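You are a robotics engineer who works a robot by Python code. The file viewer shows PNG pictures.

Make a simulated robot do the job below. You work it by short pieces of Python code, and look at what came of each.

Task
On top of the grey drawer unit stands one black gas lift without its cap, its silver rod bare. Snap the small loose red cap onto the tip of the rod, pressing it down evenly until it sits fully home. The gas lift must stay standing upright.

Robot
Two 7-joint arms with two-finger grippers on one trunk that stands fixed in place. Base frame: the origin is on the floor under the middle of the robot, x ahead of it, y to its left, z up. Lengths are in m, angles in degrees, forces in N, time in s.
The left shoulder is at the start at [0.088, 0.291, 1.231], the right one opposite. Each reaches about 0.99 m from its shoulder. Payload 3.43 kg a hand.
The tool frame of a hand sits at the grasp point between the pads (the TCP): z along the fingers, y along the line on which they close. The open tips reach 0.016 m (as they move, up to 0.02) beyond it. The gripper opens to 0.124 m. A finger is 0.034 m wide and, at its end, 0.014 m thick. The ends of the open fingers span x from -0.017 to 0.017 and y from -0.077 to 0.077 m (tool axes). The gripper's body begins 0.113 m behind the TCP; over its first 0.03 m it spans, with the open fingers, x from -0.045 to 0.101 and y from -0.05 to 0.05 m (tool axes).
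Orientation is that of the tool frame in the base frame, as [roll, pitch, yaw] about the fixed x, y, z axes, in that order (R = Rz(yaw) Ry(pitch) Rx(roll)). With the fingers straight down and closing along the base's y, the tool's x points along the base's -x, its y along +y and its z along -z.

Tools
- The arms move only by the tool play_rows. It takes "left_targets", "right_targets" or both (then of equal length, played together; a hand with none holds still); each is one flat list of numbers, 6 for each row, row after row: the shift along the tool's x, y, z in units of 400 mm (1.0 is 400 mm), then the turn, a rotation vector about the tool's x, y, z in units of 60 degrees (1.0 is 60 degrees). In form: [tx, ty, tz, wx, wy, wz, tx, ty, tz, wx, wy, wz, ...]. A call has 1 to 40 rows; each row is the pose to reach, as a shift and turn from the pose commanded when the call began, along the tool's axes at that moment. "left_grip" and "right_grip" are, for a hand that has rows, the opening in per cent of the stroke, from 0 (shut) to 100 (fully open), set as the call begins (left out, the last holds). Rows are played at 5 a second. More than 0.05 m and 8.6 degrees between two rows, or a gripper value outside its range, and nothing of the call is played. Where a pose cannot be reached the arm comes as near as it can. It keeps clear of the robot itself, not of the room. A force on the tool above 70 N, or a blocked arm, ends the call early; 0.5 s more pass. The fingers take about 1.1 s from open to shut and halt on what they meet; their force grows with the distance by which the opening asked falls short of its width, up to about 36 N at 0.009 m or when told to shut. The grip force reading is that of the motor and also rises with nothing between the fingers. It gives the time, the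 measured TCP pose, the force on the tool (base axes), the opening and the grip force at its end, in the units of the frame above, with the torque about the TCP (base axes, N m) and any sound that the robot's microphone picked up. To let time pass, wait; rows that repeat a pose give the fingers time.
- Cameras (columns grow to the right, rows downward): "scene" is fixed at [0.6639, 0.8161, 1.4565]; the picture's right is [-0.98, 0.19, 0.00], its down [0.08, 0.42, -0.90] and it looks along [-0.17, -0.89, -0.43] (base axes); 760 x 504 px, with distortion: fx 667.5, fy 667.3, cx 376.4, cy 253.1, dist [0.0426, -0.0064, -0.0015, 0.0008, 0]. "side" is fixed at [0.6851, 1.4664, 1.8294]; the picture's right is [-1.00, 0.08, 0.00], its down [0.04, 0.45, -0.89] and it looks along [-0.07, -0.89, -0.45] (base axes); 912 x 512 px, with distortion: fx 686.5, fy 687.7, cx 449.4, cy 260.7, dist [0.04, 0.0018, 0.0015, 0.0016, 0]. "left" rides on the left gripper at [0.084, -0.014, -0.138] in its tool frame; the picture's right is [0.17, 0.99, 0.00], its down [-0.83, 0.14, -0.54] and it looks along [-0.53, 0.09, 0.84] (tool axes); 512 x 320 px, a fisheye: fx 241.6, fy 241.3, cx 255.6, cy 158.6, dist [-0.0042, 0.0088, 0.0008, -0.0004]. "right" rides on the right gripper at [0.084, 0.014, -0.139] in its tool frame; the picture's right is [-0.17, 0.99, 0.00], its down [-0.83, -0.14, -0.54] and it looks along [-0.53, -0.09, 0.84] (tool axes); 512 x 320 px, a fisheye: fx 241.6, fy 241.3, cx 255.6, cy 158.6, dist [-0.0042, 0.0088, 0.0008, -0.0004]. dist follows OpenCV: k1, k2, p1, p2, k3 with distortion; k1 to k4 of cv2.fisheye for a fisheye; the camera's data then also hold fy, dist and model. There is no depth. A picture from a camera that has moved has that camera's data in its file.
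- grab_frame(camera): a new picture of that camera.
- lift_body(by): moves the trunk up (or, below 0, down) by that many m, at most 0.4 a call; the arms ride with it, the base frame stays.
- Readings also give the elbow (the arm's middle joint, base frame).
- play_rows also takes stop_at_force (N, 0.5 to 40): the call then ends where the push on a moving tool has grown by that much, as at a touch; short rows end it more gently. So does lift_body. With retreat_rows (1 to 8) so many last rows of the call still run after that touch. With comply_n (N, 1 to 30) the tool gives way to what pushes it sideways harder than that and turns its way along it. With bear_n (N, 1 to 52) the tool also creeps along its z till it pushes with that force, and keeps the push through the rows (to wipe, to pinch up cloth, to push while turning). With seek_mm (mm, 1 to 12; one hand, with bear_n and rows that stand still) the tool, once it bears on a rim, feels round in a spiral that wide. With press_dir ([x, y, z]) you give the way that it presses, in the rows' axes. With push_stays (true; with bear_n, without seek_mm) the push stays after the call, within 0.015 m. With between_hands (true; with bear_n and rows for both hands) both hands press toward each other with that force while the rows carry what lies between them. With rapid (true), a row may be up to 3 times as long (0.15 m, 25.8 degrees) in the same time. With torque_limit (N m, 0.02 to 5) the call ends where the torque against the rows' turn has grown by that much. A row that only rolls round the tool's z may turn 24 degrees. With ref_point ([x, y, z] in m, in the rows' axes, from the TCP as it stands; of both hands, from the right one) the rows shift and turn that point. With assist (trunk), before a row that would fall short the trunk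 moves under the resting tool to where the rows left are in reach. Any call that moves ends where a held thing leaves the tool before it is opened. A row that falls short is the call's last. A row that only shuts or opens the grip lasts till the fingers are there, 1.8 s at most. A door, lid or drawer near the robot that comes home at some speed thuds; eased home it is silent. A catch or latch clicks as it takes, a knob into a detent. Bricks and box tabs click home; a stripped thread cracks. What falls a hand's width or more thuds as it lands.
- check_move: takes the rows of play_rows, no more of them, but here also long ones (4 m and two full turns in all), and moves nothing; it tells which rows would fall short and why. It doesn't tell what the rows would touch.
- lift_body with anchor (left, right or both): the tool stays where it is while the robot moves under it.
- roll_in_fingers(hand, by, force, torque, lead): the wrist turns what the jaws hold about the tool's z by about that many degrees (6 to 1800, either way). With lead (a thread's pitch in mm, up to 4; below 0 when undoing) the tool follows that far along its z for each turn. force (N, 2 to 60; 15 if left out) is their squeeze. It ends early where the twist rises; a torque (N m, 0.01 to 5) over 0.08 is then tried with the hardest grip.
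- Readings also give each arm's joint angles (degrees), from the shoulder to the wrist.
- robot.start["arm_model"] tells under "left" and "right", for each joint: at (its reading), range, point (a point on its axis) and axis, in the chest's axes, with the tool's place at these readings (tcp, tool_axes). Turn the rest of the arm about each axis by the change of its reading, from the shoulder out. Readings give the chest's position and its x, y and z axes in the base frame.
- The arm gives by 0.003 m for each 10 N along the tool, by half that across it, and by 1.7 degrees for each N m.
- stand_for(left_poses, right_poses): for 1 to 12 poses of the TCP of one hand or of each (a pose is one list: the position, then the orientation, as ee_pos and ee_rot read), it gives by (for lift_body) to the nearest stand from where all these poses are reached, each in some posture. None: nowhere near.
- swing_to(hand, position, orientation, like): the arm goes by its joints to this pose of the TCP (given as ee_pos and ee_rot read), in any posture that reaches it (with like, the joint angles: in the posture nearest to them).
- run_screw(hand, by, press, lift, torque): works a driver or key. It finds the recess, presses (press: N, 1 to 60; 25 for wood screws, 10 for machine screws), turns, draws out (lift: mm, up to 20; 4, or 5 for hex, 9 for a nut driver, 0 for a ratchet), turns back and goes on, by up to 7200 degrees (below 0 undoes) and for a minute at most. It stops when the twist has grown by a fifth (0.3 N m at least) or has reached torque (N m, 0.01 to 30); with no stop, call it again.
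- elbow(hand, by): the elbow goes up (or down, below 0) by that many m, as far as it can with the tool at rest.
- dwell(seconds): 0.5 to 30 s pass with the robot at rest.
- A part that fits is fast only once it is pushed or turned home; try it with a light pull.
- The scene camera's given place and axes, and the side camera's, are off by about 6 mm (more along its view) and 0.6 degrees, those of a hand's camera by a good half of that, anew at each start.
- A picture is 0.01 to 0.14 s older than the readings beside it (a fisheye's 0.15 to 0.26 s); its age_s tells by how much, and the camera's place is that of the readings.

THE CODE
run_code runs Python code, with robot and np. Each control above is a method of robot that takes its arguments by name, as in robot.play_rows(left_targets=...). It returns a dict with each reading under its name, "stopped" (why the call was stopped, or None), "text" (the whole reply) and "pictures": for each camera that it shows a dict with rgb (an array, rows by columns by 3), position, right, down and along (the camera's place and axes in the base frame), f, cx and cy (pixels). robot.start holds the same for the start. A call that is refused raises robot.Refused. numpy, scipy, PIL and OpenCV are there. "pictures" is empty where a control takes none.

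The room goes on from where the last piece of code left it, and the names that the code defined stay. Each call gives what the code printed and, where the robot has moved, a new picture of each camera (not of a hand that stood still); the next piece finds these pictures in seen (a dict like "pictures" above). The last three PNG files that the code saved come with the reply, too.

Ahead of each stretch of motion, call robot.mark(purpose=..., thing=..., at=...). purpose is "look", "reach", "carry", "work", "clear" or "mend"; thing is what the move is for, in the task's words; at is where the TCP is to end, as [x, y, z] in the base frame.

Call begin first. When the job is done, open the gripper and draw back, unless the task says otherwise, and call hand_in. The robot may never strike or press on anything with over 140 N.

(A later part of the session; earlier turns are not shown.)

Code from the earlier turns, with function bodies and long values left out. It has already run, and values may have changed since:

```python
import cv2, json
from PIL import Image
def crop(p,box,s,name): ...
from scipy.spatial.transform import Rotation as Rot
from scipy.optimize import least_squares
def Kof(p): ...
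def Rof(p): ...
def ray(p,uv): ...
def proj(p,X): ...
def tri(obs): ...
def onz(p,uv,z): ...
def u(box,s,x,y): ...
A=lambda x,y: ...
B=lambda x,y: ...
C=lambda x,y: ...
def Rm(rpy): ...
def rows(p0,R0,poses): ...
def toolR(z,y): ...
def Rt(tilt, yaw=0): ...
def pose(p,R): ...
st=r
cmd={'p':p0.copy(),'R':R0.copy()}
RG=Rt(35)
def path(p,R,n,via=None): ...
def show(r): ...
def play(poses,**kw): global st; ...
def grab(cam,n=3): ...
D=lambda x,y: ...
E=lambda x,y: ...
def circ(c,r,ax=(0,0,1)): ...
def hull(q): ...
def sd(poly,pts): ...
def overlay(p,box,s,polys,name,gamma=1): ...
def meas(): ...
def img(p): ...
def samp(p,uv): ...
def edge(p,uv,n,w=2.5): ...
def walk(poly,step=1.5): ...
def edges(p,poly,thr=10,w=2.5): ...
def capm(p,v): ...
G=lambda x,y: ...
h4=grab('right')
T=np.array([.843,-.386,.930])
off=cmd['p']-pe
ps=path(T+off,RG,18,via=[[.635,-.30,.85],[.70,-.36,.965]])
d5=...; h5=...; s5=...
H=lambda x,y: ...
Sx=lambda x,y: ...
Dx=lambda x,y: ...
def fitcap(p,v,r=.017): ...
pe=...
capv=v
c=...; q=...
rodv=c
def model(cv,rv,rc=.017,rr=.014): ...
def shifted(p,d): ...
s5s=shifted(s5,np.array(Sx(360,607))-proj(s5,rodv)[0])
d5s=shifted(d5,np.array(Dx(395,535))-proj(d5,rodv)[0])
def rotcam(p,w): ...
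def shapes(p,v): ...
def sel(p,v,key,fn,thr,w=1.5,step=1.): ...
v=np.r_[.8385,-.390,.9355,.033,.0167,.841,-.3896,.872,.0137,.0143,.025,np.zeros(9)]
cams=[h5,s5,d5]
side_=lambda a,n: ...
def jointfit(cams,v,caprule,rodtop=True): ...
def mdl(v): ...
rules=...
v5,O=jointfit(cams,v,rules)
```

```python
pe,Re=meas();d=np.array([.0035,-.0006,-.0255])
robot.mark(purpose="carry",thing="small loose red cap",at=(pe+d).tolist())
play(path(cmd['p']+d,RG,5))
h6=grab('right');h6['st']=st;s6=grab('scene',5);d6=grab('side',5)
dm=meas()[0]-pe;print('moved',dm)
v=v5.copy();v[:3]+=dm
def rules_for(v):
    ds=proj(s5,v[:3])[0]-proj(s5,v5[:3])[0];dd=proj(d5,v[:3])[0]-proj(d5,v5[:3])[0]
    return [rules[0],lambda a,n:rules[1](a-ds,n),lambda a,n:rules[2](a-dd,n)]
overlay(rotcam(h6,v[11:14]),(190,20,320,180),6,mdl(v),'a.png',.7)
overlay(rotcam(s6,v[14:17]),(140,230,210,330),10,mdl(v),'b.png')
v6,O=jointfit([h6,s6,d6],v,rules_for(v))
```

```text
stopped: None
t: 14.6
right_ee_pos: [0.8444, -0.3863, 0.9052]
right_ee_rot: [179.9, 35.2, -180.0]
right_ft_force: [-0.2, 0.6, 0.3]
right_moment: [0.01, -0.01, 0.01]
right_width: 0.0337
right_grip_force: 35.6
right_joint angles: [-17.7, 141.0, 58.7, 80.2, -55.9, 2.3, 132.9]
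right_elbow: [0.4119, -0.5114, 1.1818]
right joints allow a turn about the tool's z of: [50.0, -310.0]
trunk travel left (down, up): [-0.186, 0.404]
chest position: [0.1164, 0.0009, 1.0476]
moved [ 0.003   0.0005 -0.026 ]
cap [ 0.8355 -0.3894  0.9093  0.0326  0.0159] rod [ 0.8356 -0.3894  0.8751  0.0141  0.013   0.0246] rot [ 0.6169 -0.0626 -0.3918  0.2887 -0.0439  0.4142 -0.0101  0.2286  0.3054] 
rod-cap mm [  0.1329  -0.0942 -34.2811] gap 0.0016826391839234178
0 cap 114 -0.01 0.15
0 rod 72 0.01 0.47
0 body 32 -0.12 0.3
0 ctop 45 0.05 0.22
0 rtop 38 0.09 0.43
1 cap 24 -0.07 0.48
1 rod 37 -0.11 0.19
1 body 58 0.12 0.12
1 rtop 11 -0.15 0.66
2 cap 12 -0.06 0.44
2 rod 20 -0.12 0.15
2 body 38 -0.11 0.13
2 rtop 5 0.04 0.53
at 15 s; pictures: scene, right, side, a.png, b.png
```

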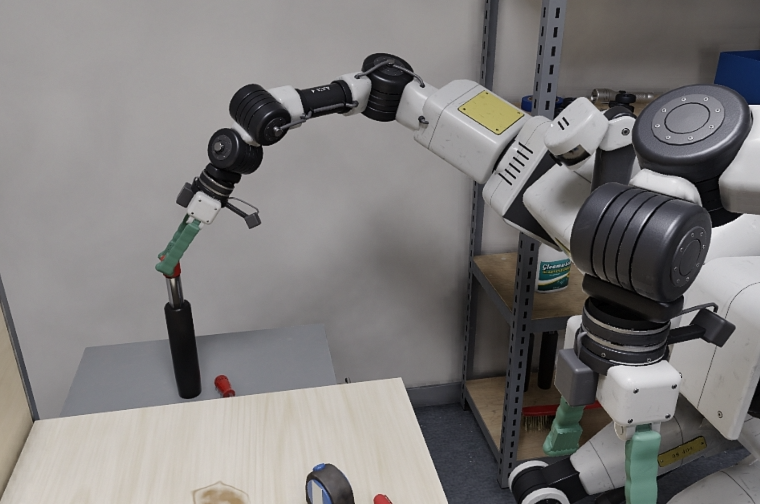

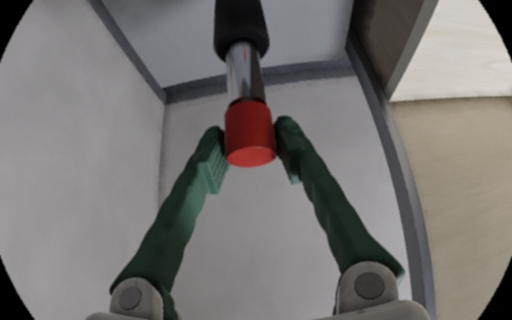

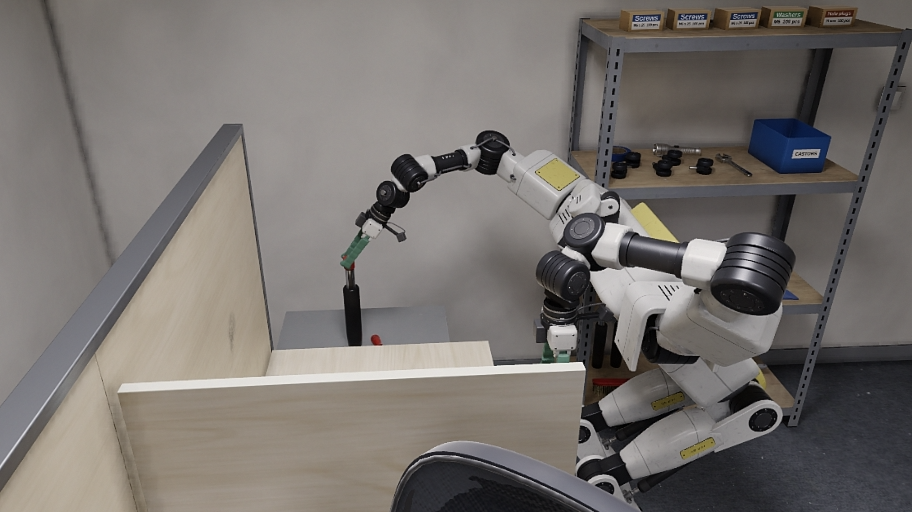

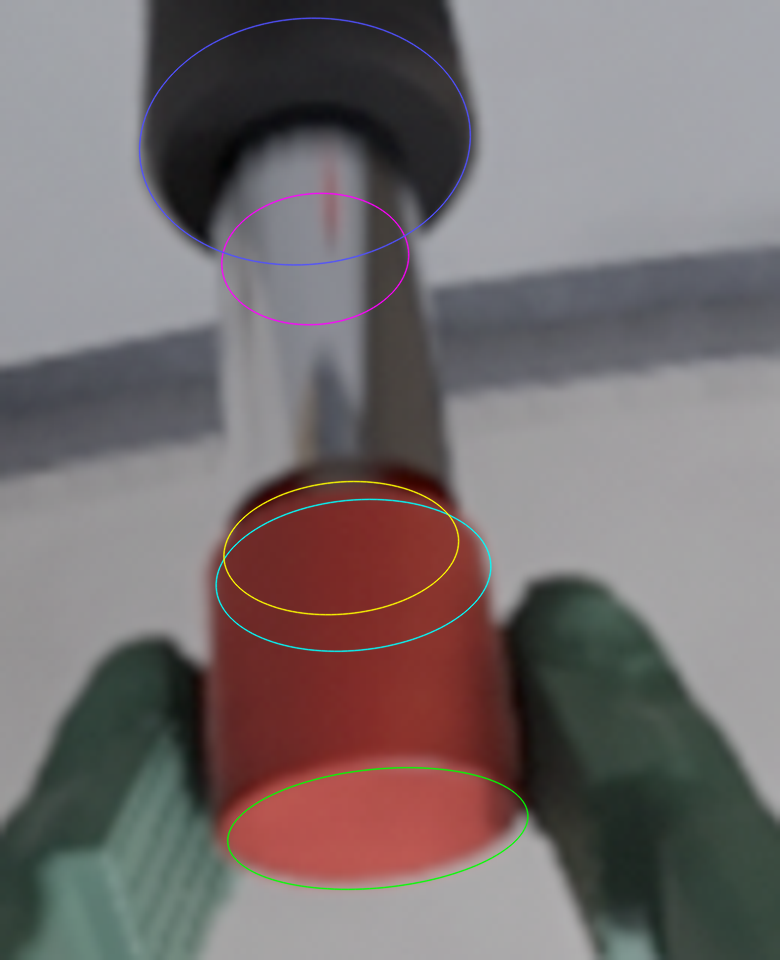

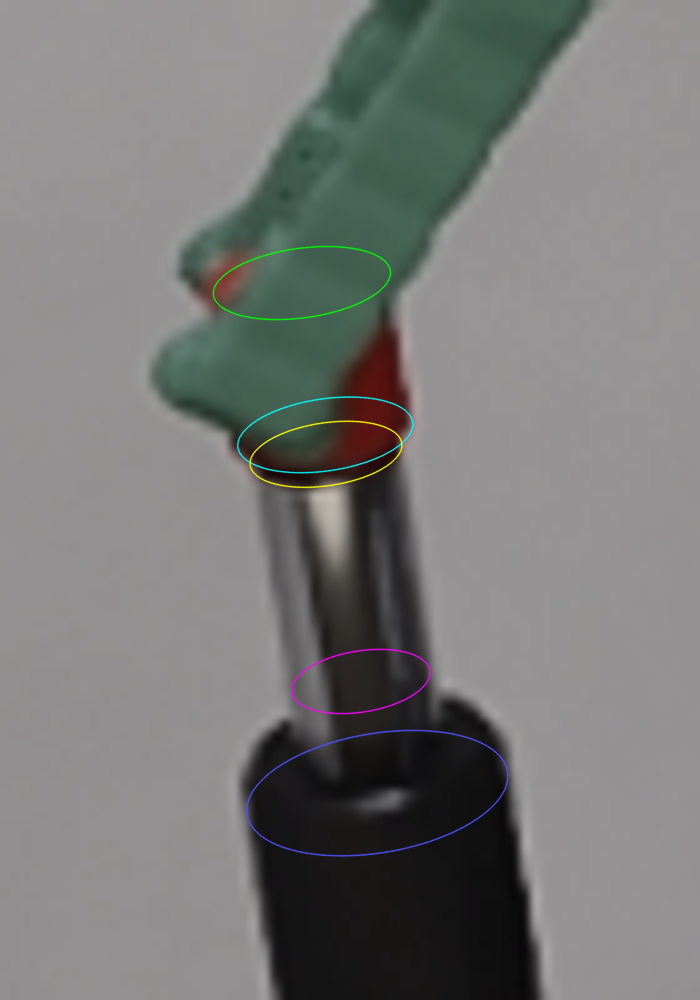

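```python
pe,Re=meas()
robot.mark(purpose="carry",thing="small loose red cap",at=(pe+[0,0,-.030]).tolist())
play([(cmd['p']+[0,0,-.002*i],RG) for i in range(1,19)],stop_at_force=5)
def look(v0=v5):
    h=grab('right');h['st']=st;s=grab('scene',5);d=grab('side',5)
    v=v0.copy();v[:3]+=meas()[0]-np.array(h5['st']['right_ee_pos'])
    overlay(rotcam(h,v[11:14]),(190,20,320,180),6,[],'a.png',.7)
    overlay(rotcam(s,v[14:17]),(140,230,210,330),10,mdl(v),'b.png')
    return h,s,d
h7,s7,d7=look()
```

```text
stopped: stopped in row 5 (right hand): the force on the tool changed by as much as was asked; the commanded pose now lies on the row's line, as far along as the tool got
t: 16.2
right_ee_pos: [0.8454, -0.3873, 0.9]
right_ee_rot: [179.9, 35.2, -180.0]
right_ft_force: [-0.3, 0.4, -0.4]
right_moment: [-0.02, 0.02, 0.01]
right_width: 0.0337
right_grip_force: 36.3
right_joint angles: [-18.1, 141.0, 58.5, 80.2, -55.5, 2.1, 132.9]
right_elbow: [0.411, -0.5102, 1.1814]
right joints allow a turn about the tool's z of: [50.0, -310.0]
trunk travel left (down, up): [-0.187, 0.404]
chest position: [0.1163, 0.0009, 1.0476]
stopped in row 5 (right hand): the force on the tool changed by as much as was asked; the commanded pose now lies on the row's line, as far along as the tool got
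at 16 s; pictures: scene, right, side, a.png, b.png
```

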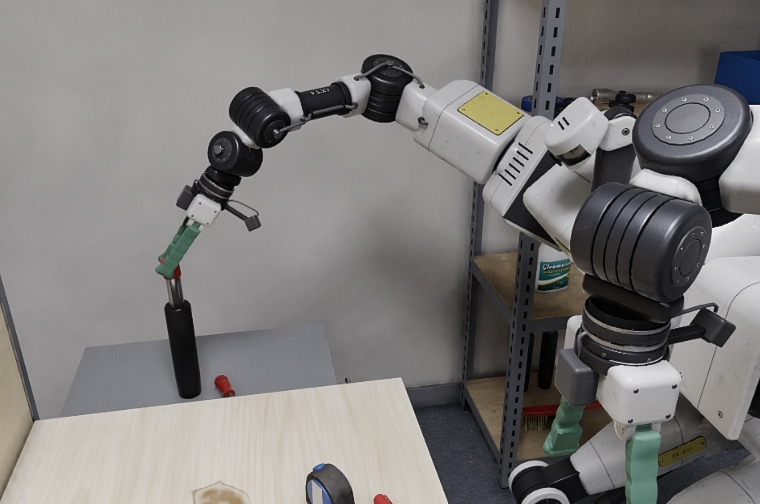

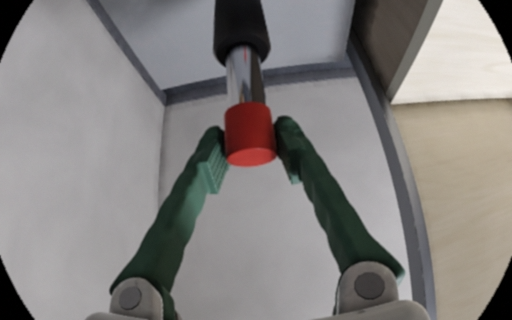

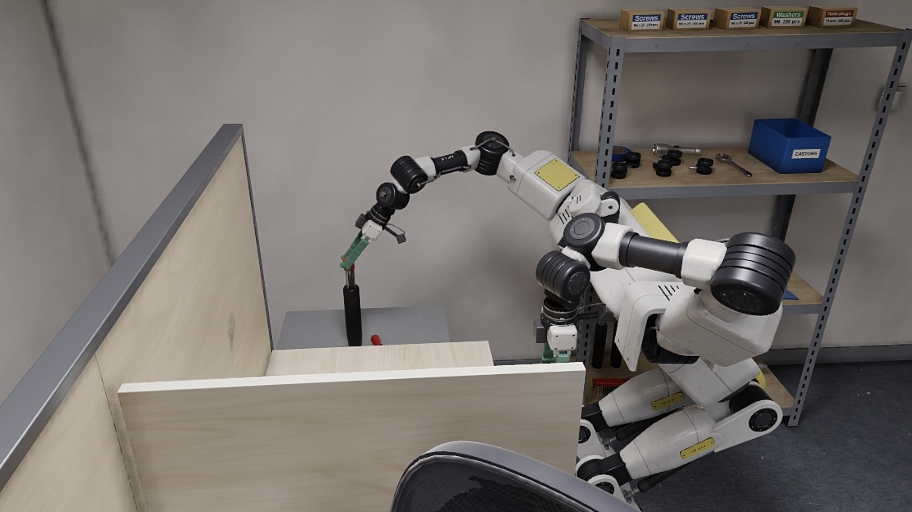

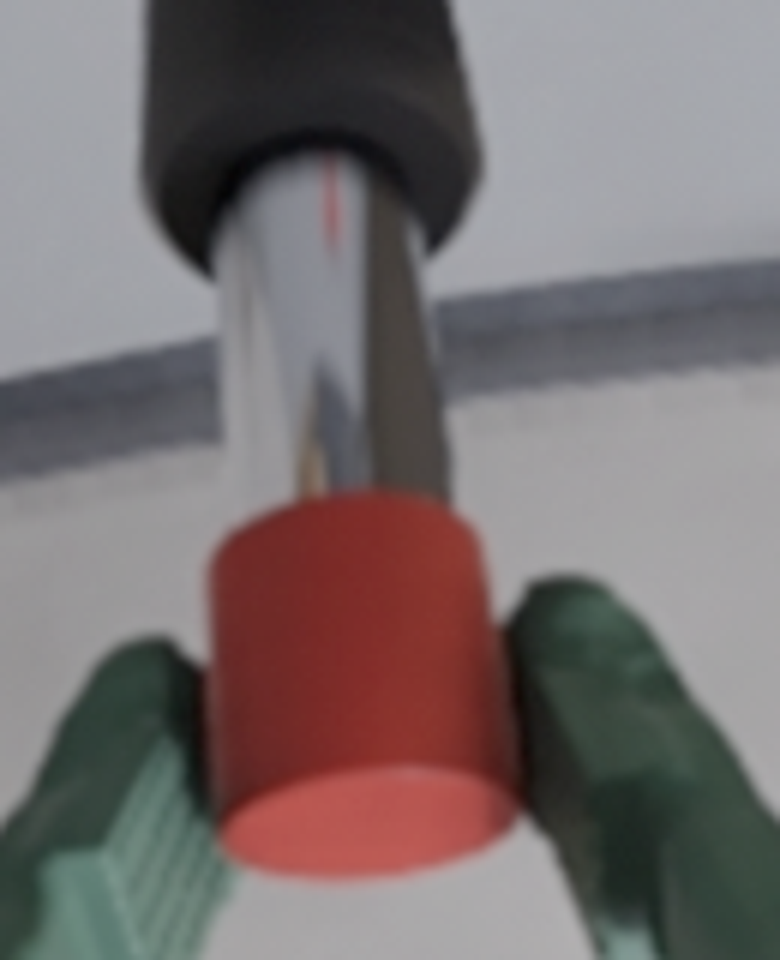

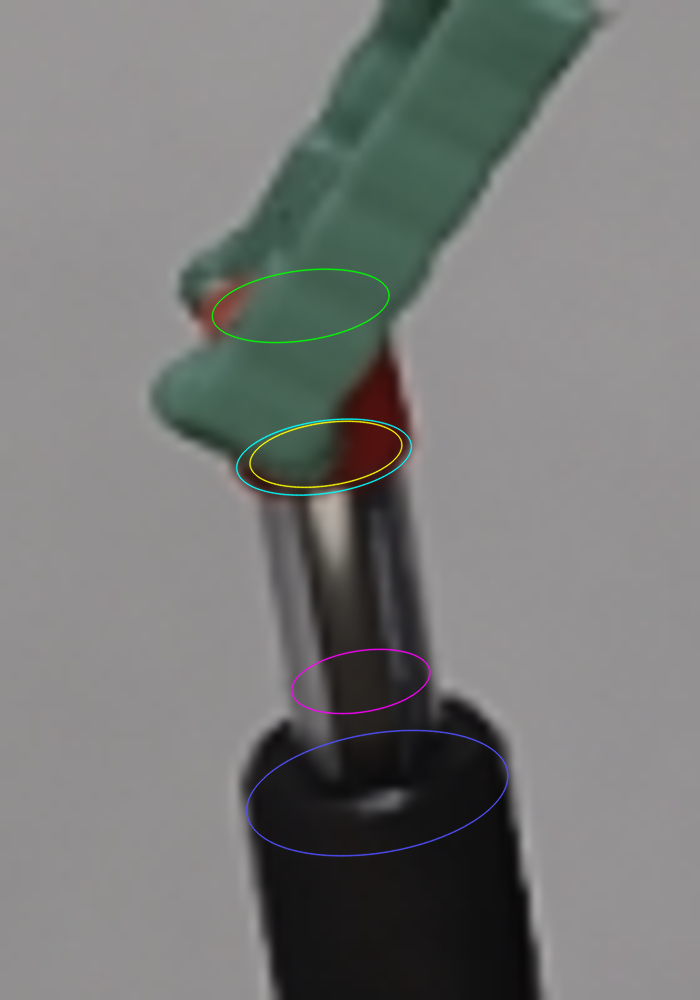

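```python
h7=grab('right',10);h7['st']=st;s7=grab('scene',10);d7=grab('side',10)
def rect(p,c,wid=.032,z0=-.11,z1=.045,res=.00015):
    # picture resampled on the upright plane through c that faces the camera
    dv=c-p['position'];dv[2]=0;dv/=np.linalg.norm(dv);e=np.cross(dv,[0,0,1])
    us=np.arange(-wid,wid+1e-9,res);zs=np.arange(z1,z0,-res);U,Z=np.meshgrid(us,zs)
    X=c+U.reshape(-1,1)*e+Z.reshape(-1,1)*np.array([0,0,1.]);uv=proj(p,X).astype(np.float32)
    return cv2.remap(img(p).astype(np.float32),uv[:,0].reshape(U.shape),uv[:,1].reshape(U.shape),cv2.INTER_CUBIC),us,zs,e
def sv(ims,name,lo=0,hi=180):
    I=np.clip((np.hstack(ims)-lo)/(hi-lo)*255,0,255).astype(np.uint8);Image.fromarray(I).save(name)
def marks(I,us):
    I=I.copy()
    for x in(0,-.014,.014,-.0163,.0163,-.025,.025): I[::6,np.argmin(abs(us-x))]=(0,255,0)
    return I
ims=[]
for h in(h5,h6,h7):
    I,us,zs,e=rect(rotcam(h,v5[11:14]),v5[5:8],z1=.06);ims.append(marks(I,us))
print(e);sv(ims,'a.png')
ims=[]
for h,w in((s5,v5[14:17]),(s7,v5[14:17]),(d7,v5[17:20])):
    I,us,zs,e=rect(rotcam(h,w),v5[5:8],z1=.06);ims.append(marks(I,us))
print(e);sv(ims,'b.png')
I,us,zs,e=rect(rotcam(h7,v5[11:14]),v5[5:8],z0=-.07,z1=.02,res=.00008);sv([I],'c.png',100,160)
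```

```text
[-0.1165 -0.9932  0.    ]
[-0.9966 -0.0826  0.    ]
at 16 s; pictures: a.png, b.png, c.png
```

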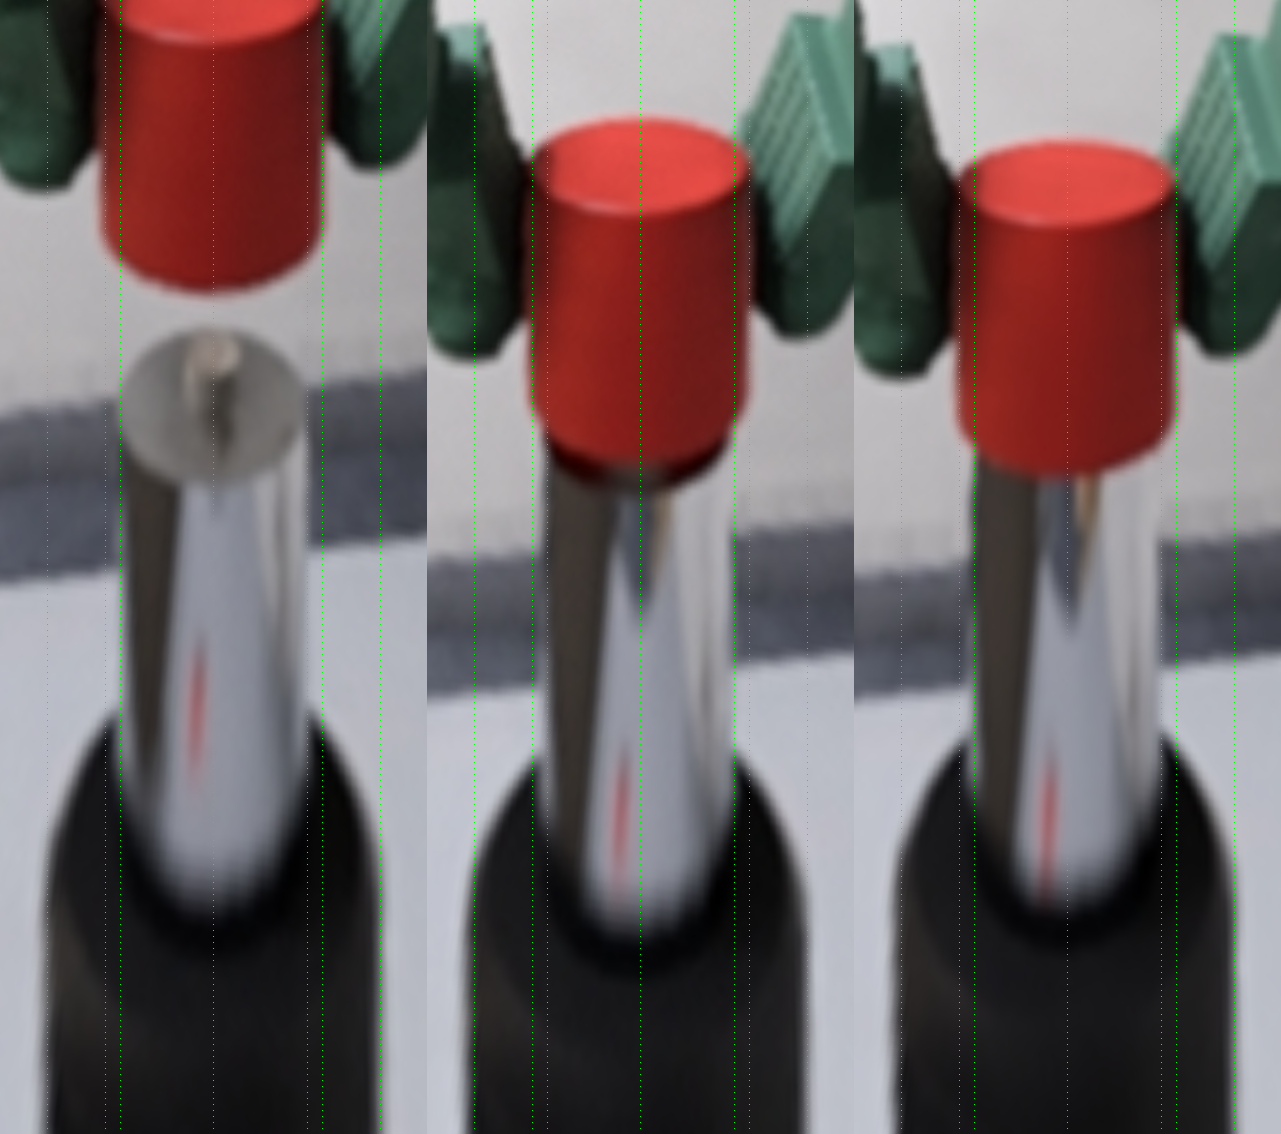

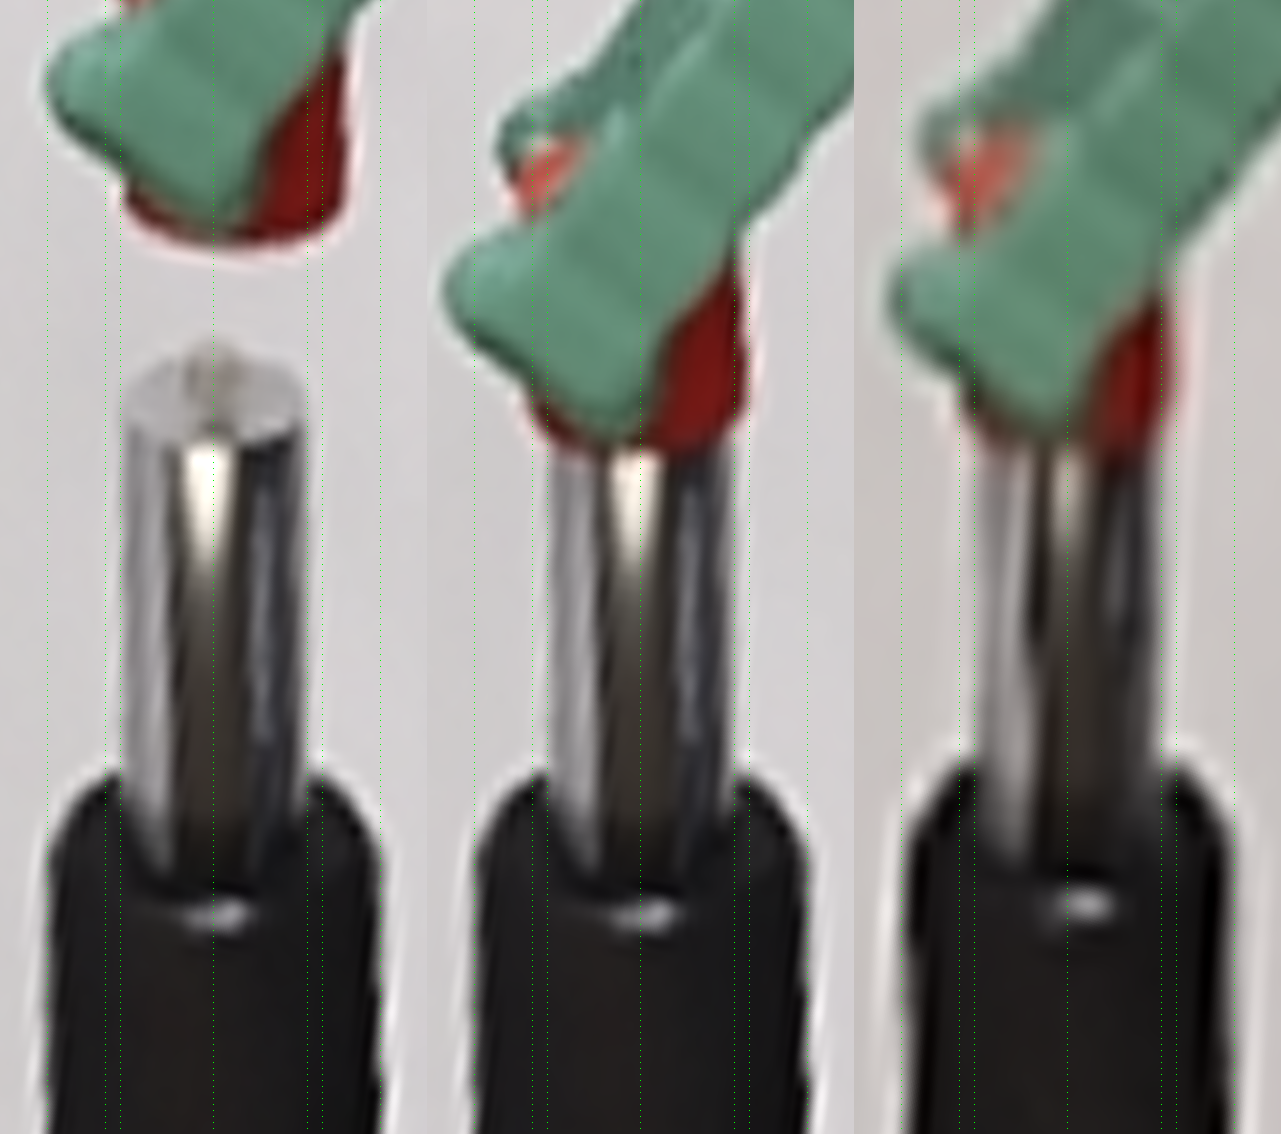

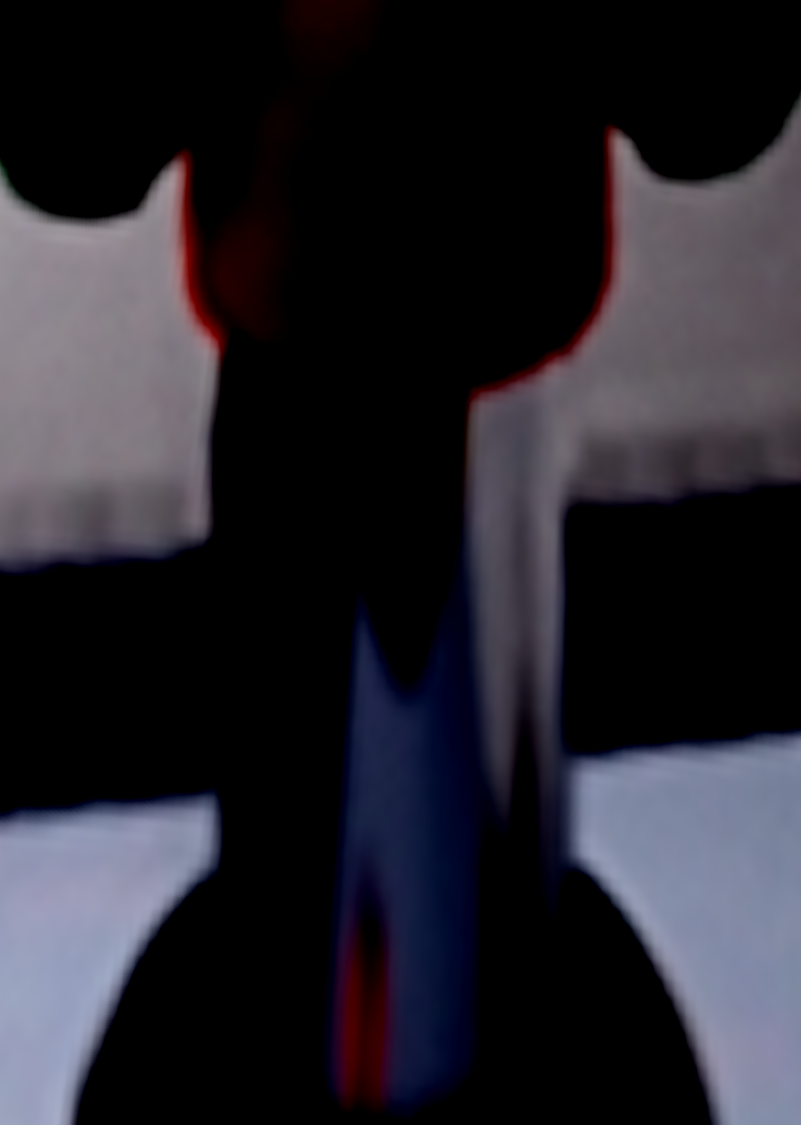

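```python
pe,Re=meas()
robot.mark(purpose="work",thing="small loose red cap",at=(pe+[0,0,-.004]).tolist())
play([(cmd['p']+[0,0,-.001*i],RG) for i in range(1,5)],stop_at_force=25)
def look():
    h=grab('right',5);h['st']=st;s=grab('scene',5);d=grab('side',5);ims=[]
    for i,p in enumerate((h,s,d)):
        I,us,zs,e=rect(rotcam(p,v5[11+3*i:14+3*i]),v5[5:8],z1=.06);ims.append(marks(I,us))
    sv(ims,'a.png');return h,s,d
h8,s8,d8=look()
```

```text
stopped: None
t: 17.3
right_ee_pos: [0.8456, -0.3872, 0.8965]
right_ee_rot: [179.9, 35.2, -180.0]
right_ft_force: [0.1, 0.5, -0.3]
right_moment: [0.0, 0.02, -0.02]
right_width: 0.0337
right_grip_force: 35.5
right_joint angles: [-18.4, 140.9, 58.4, 80.6, -55.1, 1.7, 133.0]
right_elbow: [0.409, -0.5102, 1.178]
right joints allow a turn about the tool's z of: [50.0, -310.0]
trunk travel left (down, up): [-0.187, 0.404]
chest position: [0.1164, 0.0009, 1.0476]
at 17 s; pictures: scene, right, side, a.png
```

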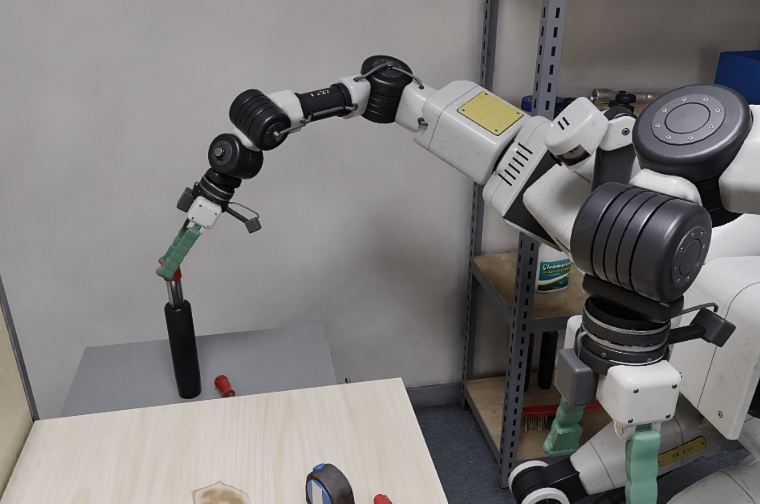

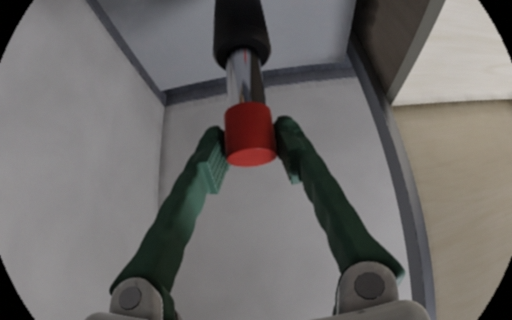

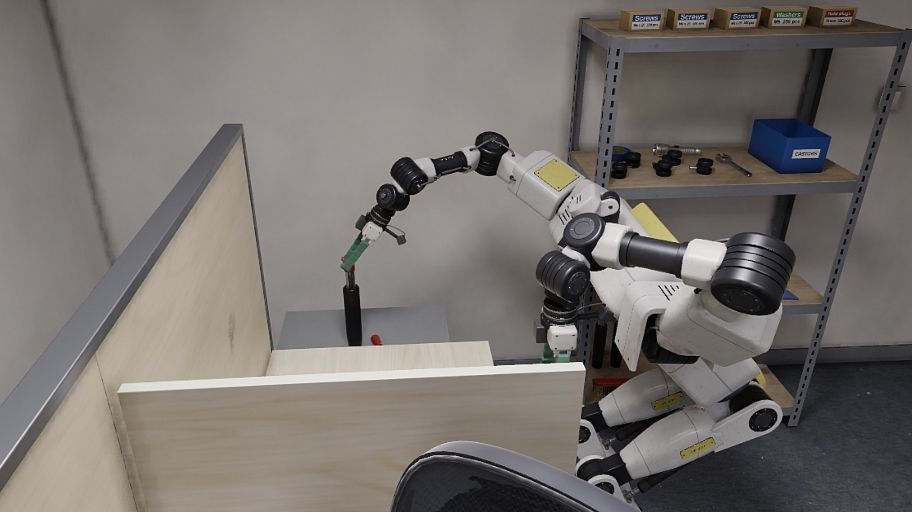

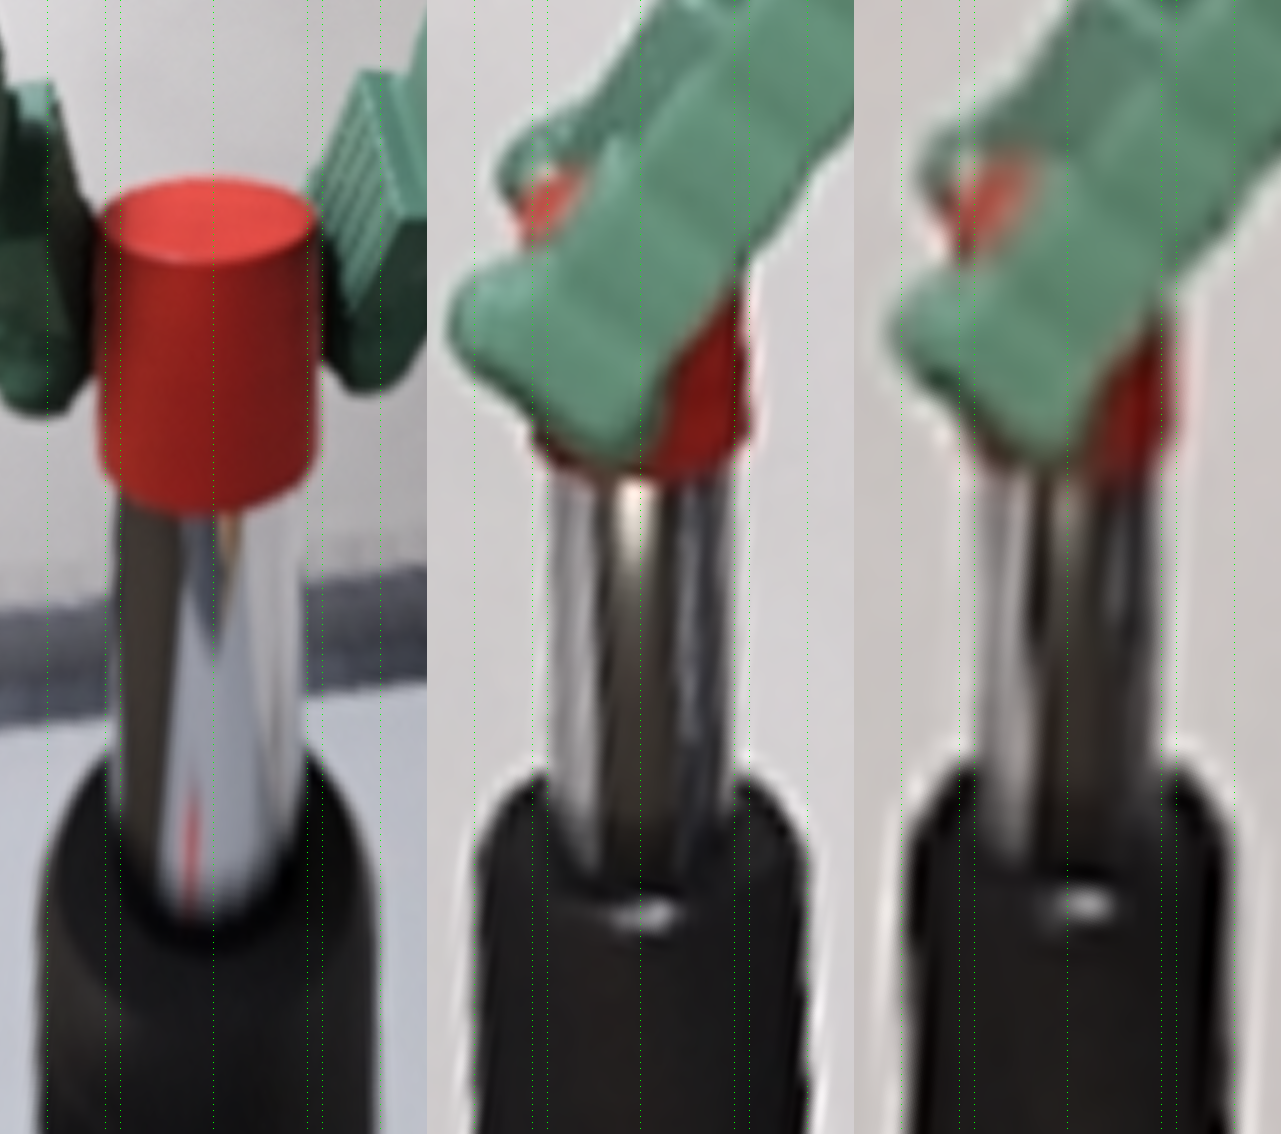

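```python
pe,Re=meas()
robot.mark(purpose="work",thing="small loose red cap",at=(pe+[0,0,-.020]).tolist())
play([(cmd['p']+[0,0,-.002*i],RG) for i in range(1,16)],stop_at_force=12)
h9,s9,d9=look()
```

```text
stopped: stopped in row 14 (right hand): the force on the tool changed by as much as was asked; the commanded pose now lies on the row's line, as far along as the tool got
t: 20.7
right_ee_pos: [0.8473, -0.387, 0.8788]
right_ee_rot: [179.8, 35.5, 179.9]
right_ft_force: [-0.6, -0.9, 1.7]
right_moment: [0.02, 0.02, 0.0]
right_width: 0.0337
right_grip_force: 36.3
right_joint angles: [-19.8, 140.4, 57.9, 81.5, -53.4, 0.2, 133.4]
right_elbow: [0.4122, -0.5128, 1.1736]
right joints allow a turn about the tool's z of: [50.0, -310.0]
trunk travel left (down, up): [-0.187, 0.403]
chest position: [0.1159, 0.0011, 1.0475]
heard: snap
stopped in row 14 (right hand): the force on the tool changed by as much as was asked; the commanded pose now lies on the row's line, as far along as the tool got
at 21 s; pictures: scene, right, side, a.png
```

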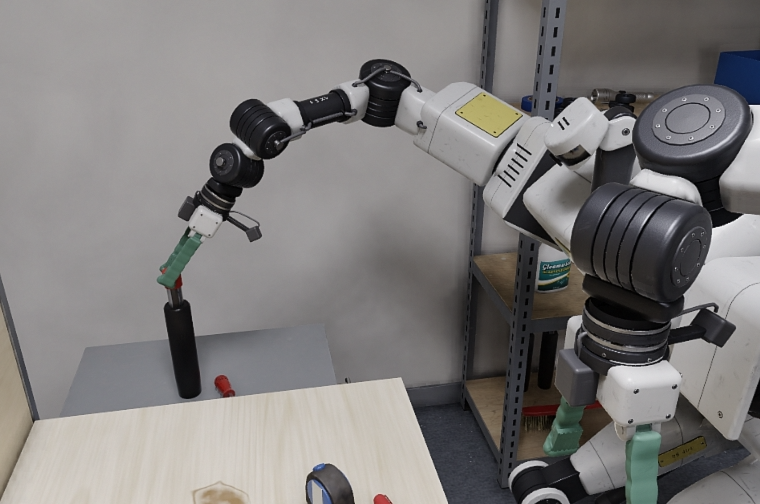

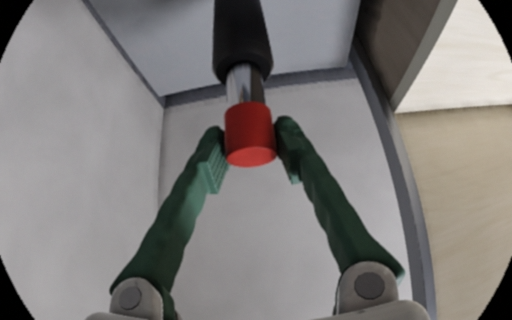

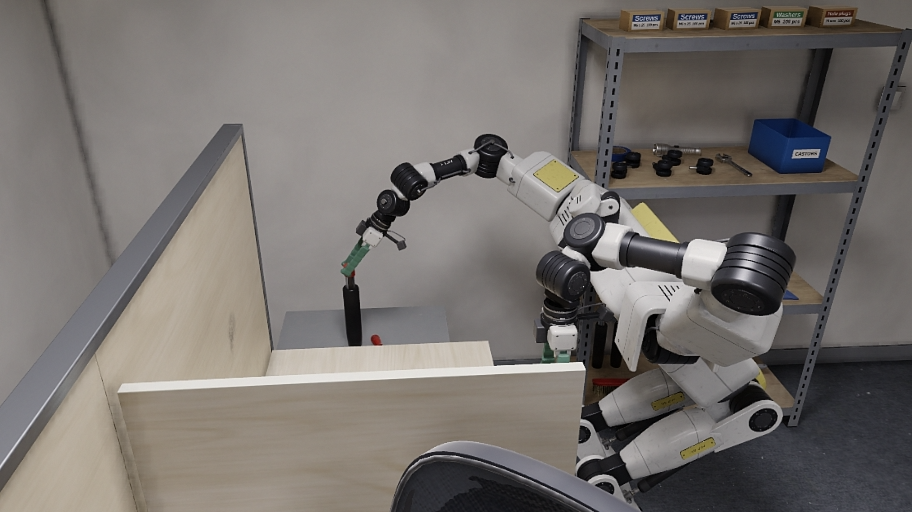

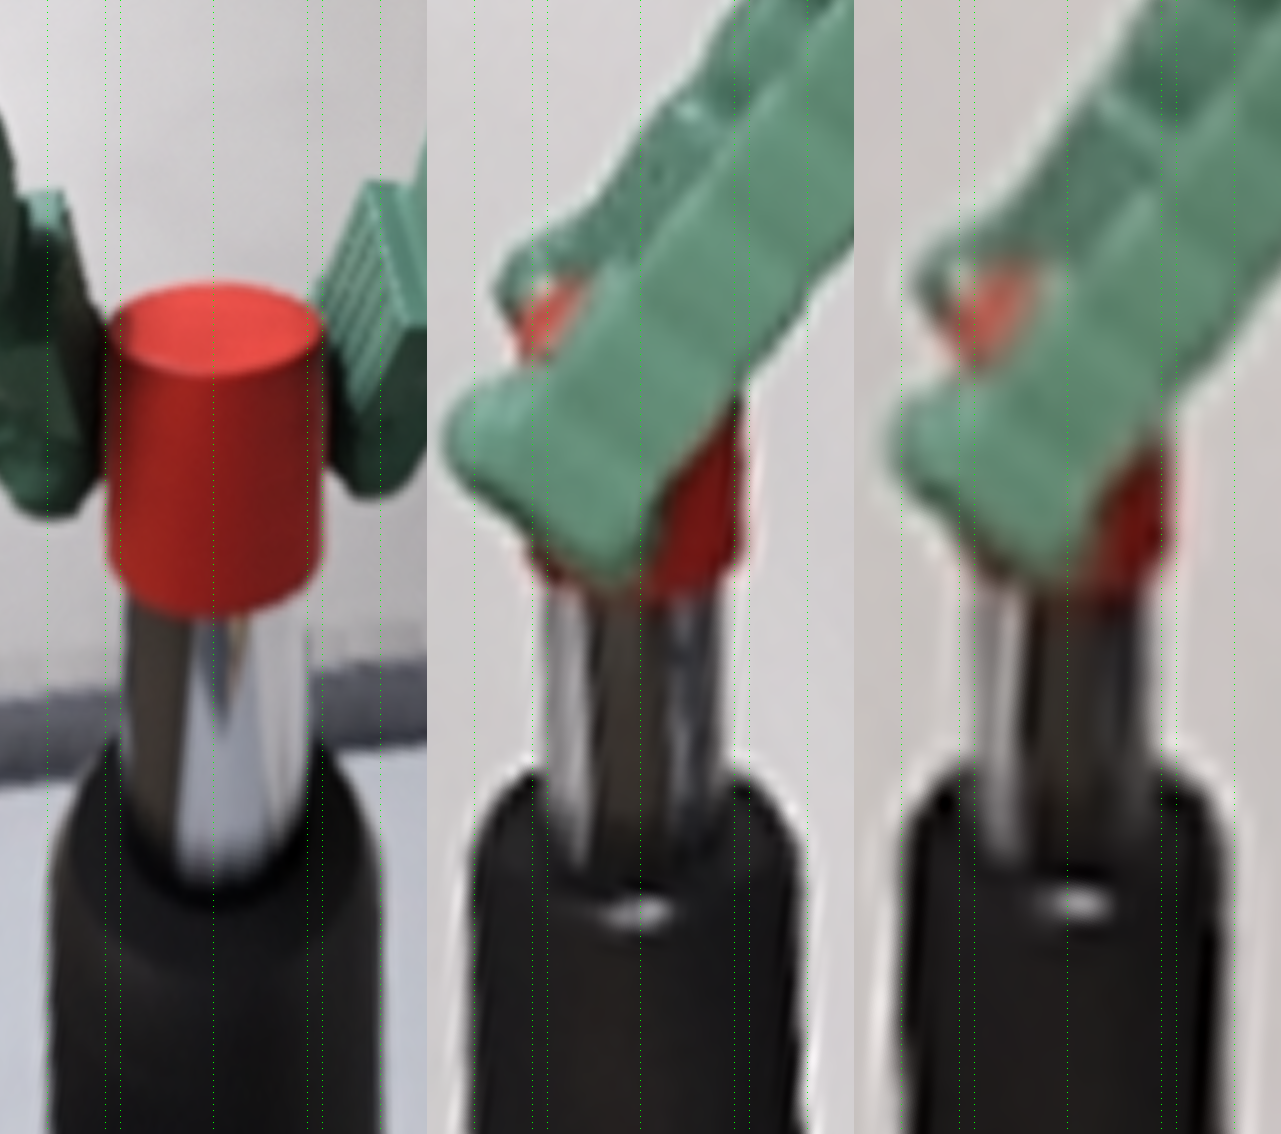

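```python
pe,Re=meas();z_seat=pe[2]
robot.mark(purpose="work",thing="small loose red cap",at=(pe+[0,0,-.001]).tolist())
play([(cmd['p']+np.array([-.0003,0,-.006])*i/4,RG) for i in range(1,5)],stop_at_force=35)
h10,s10,d10=look()
```

```text
stopped: None
t: 21.8
right_ee_pos: [0.8443, -0.3857, 0.879]
right_ee_rot: [179.9, 35.8, 180.0]
right_ft_force: [-2.8, -0.3, 11.0]
right_moment: [-0.04, 0.07, 0.04]
right_width: 0.0337
right_grip_force: 36.1
right_joint angles: [-19.9, 140.3, 57.8, 81.8, -53.1, -0.2, 133.6]
right_elbow: [0.4103, -0.5165, 1.1694]
right joints allow a turn about the tool's z of: [50.0, -310.0]
trunk travel left (down, up): [-0.187, 0.403]
chest position: [0.1144, 0.0002, 1.0466]
at 22 s; pictures: scene, side, a.png
```

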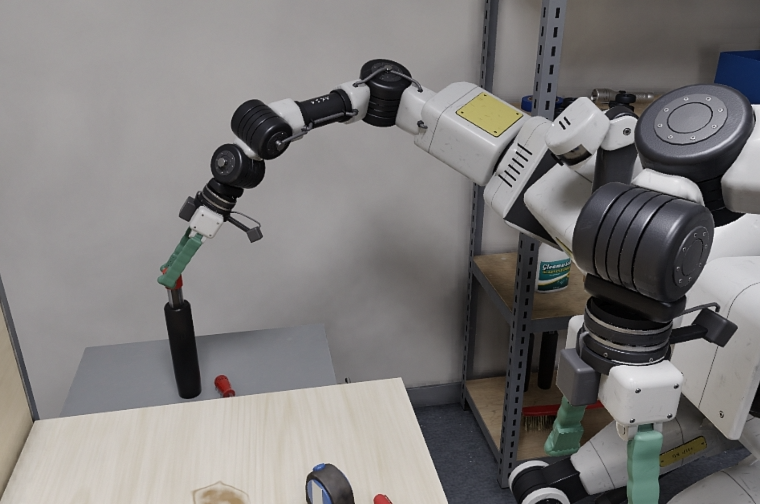

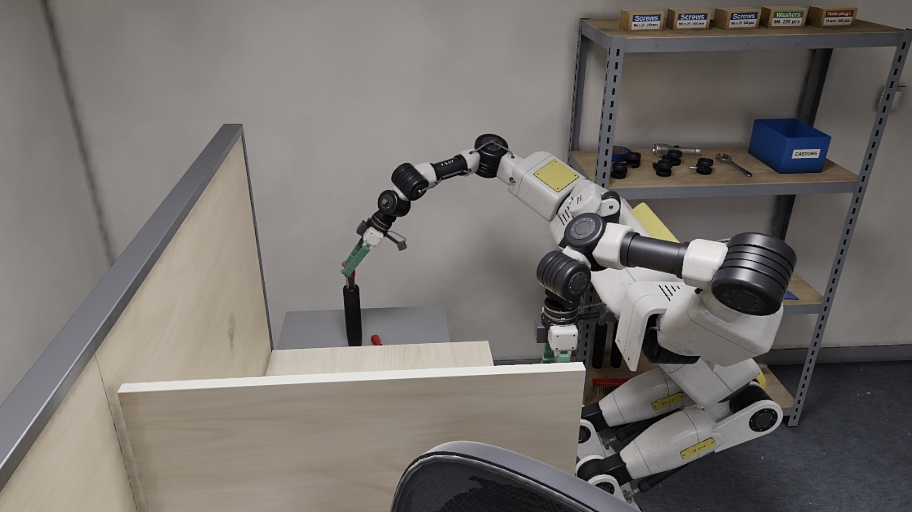

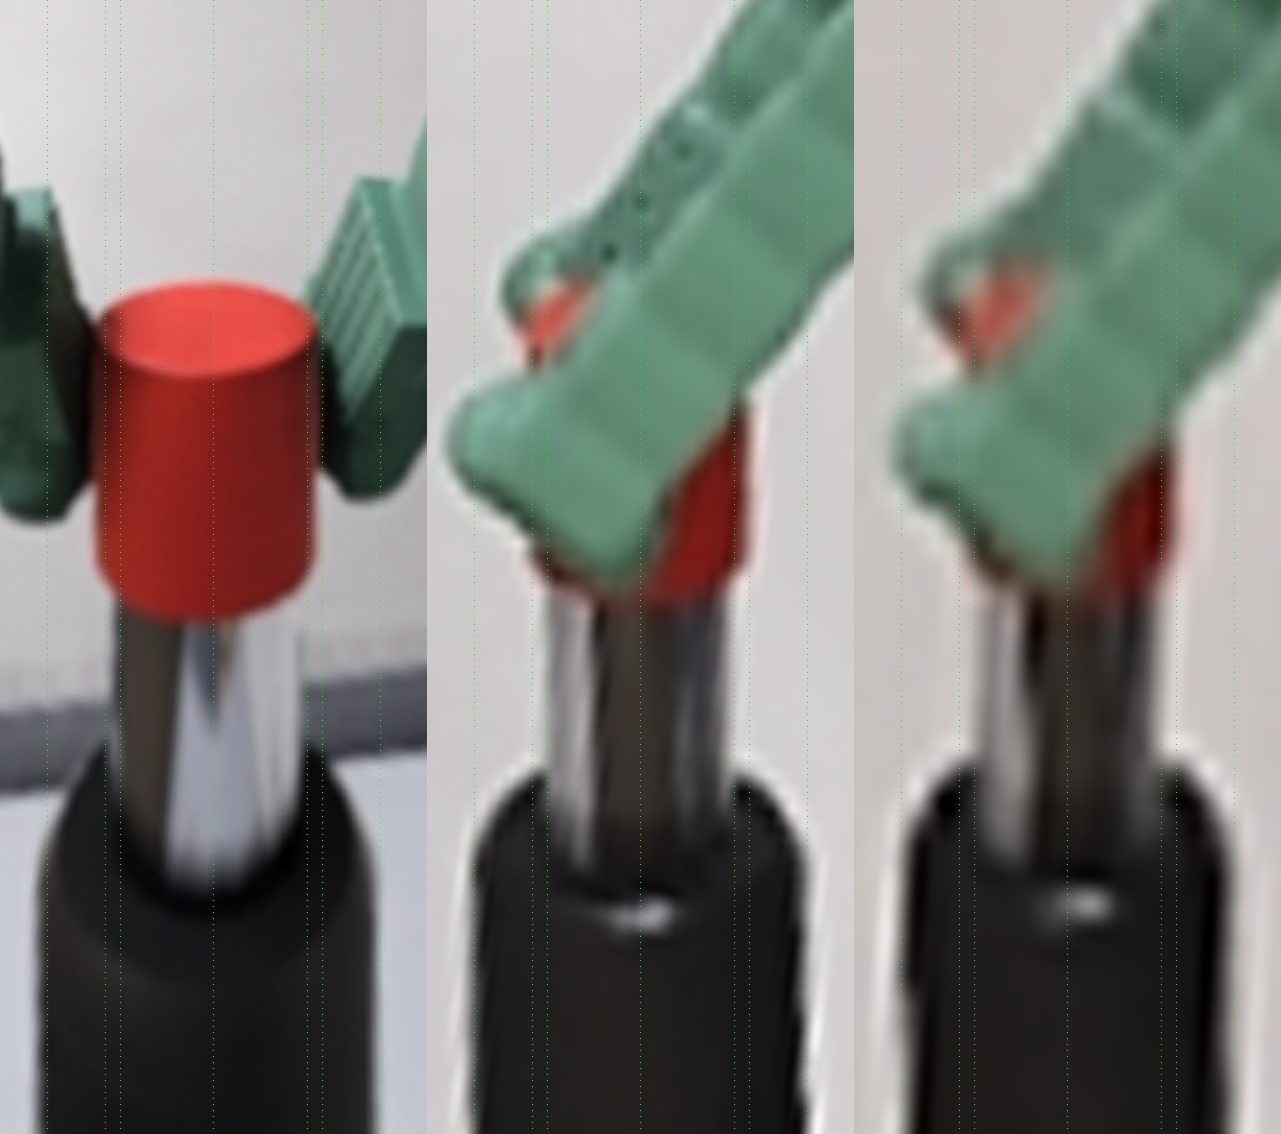

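```python
pe,Re=meas()
robot.mark(purpose="work",thing="small loose red cap",at=(pe+[0,0,.001]).tolist())
d=np.array([0,0,.009])
play([(cmd['p']+d*min(i,4)/4,RG) for i in range(1,7)])
h11,s11,d11=look()
```

```text
stopped: None
t: 23.0
right_ee_pos: [0.8466, -0.3865, 0.8788]
right_ee_rot: [179.8, 35.3, 179.9]
right_ft_force: [-0.5, 0.1, -5.3]
right_mean force: [0.02, 0.15, -3.15]
right_moment: [0.03, 0.01, -0.01]
right_width: 0.0337
right_grip_force: 35.4
right_joint angles: [-19.6, 140.5, 57.8, 81.4, -53.5, 0.4, 133.5]
right_elbow: [0.4116, -0.5154, 1.1707]
right joints allow a turn about the tool's z of: [50.0, -310.0]
trunk travel left (down, up): [-0.187, 0.403]
chest position: [0.1172, -0.0006, 1.0464]
at 23 s; pictures: scene, side, a.png
```

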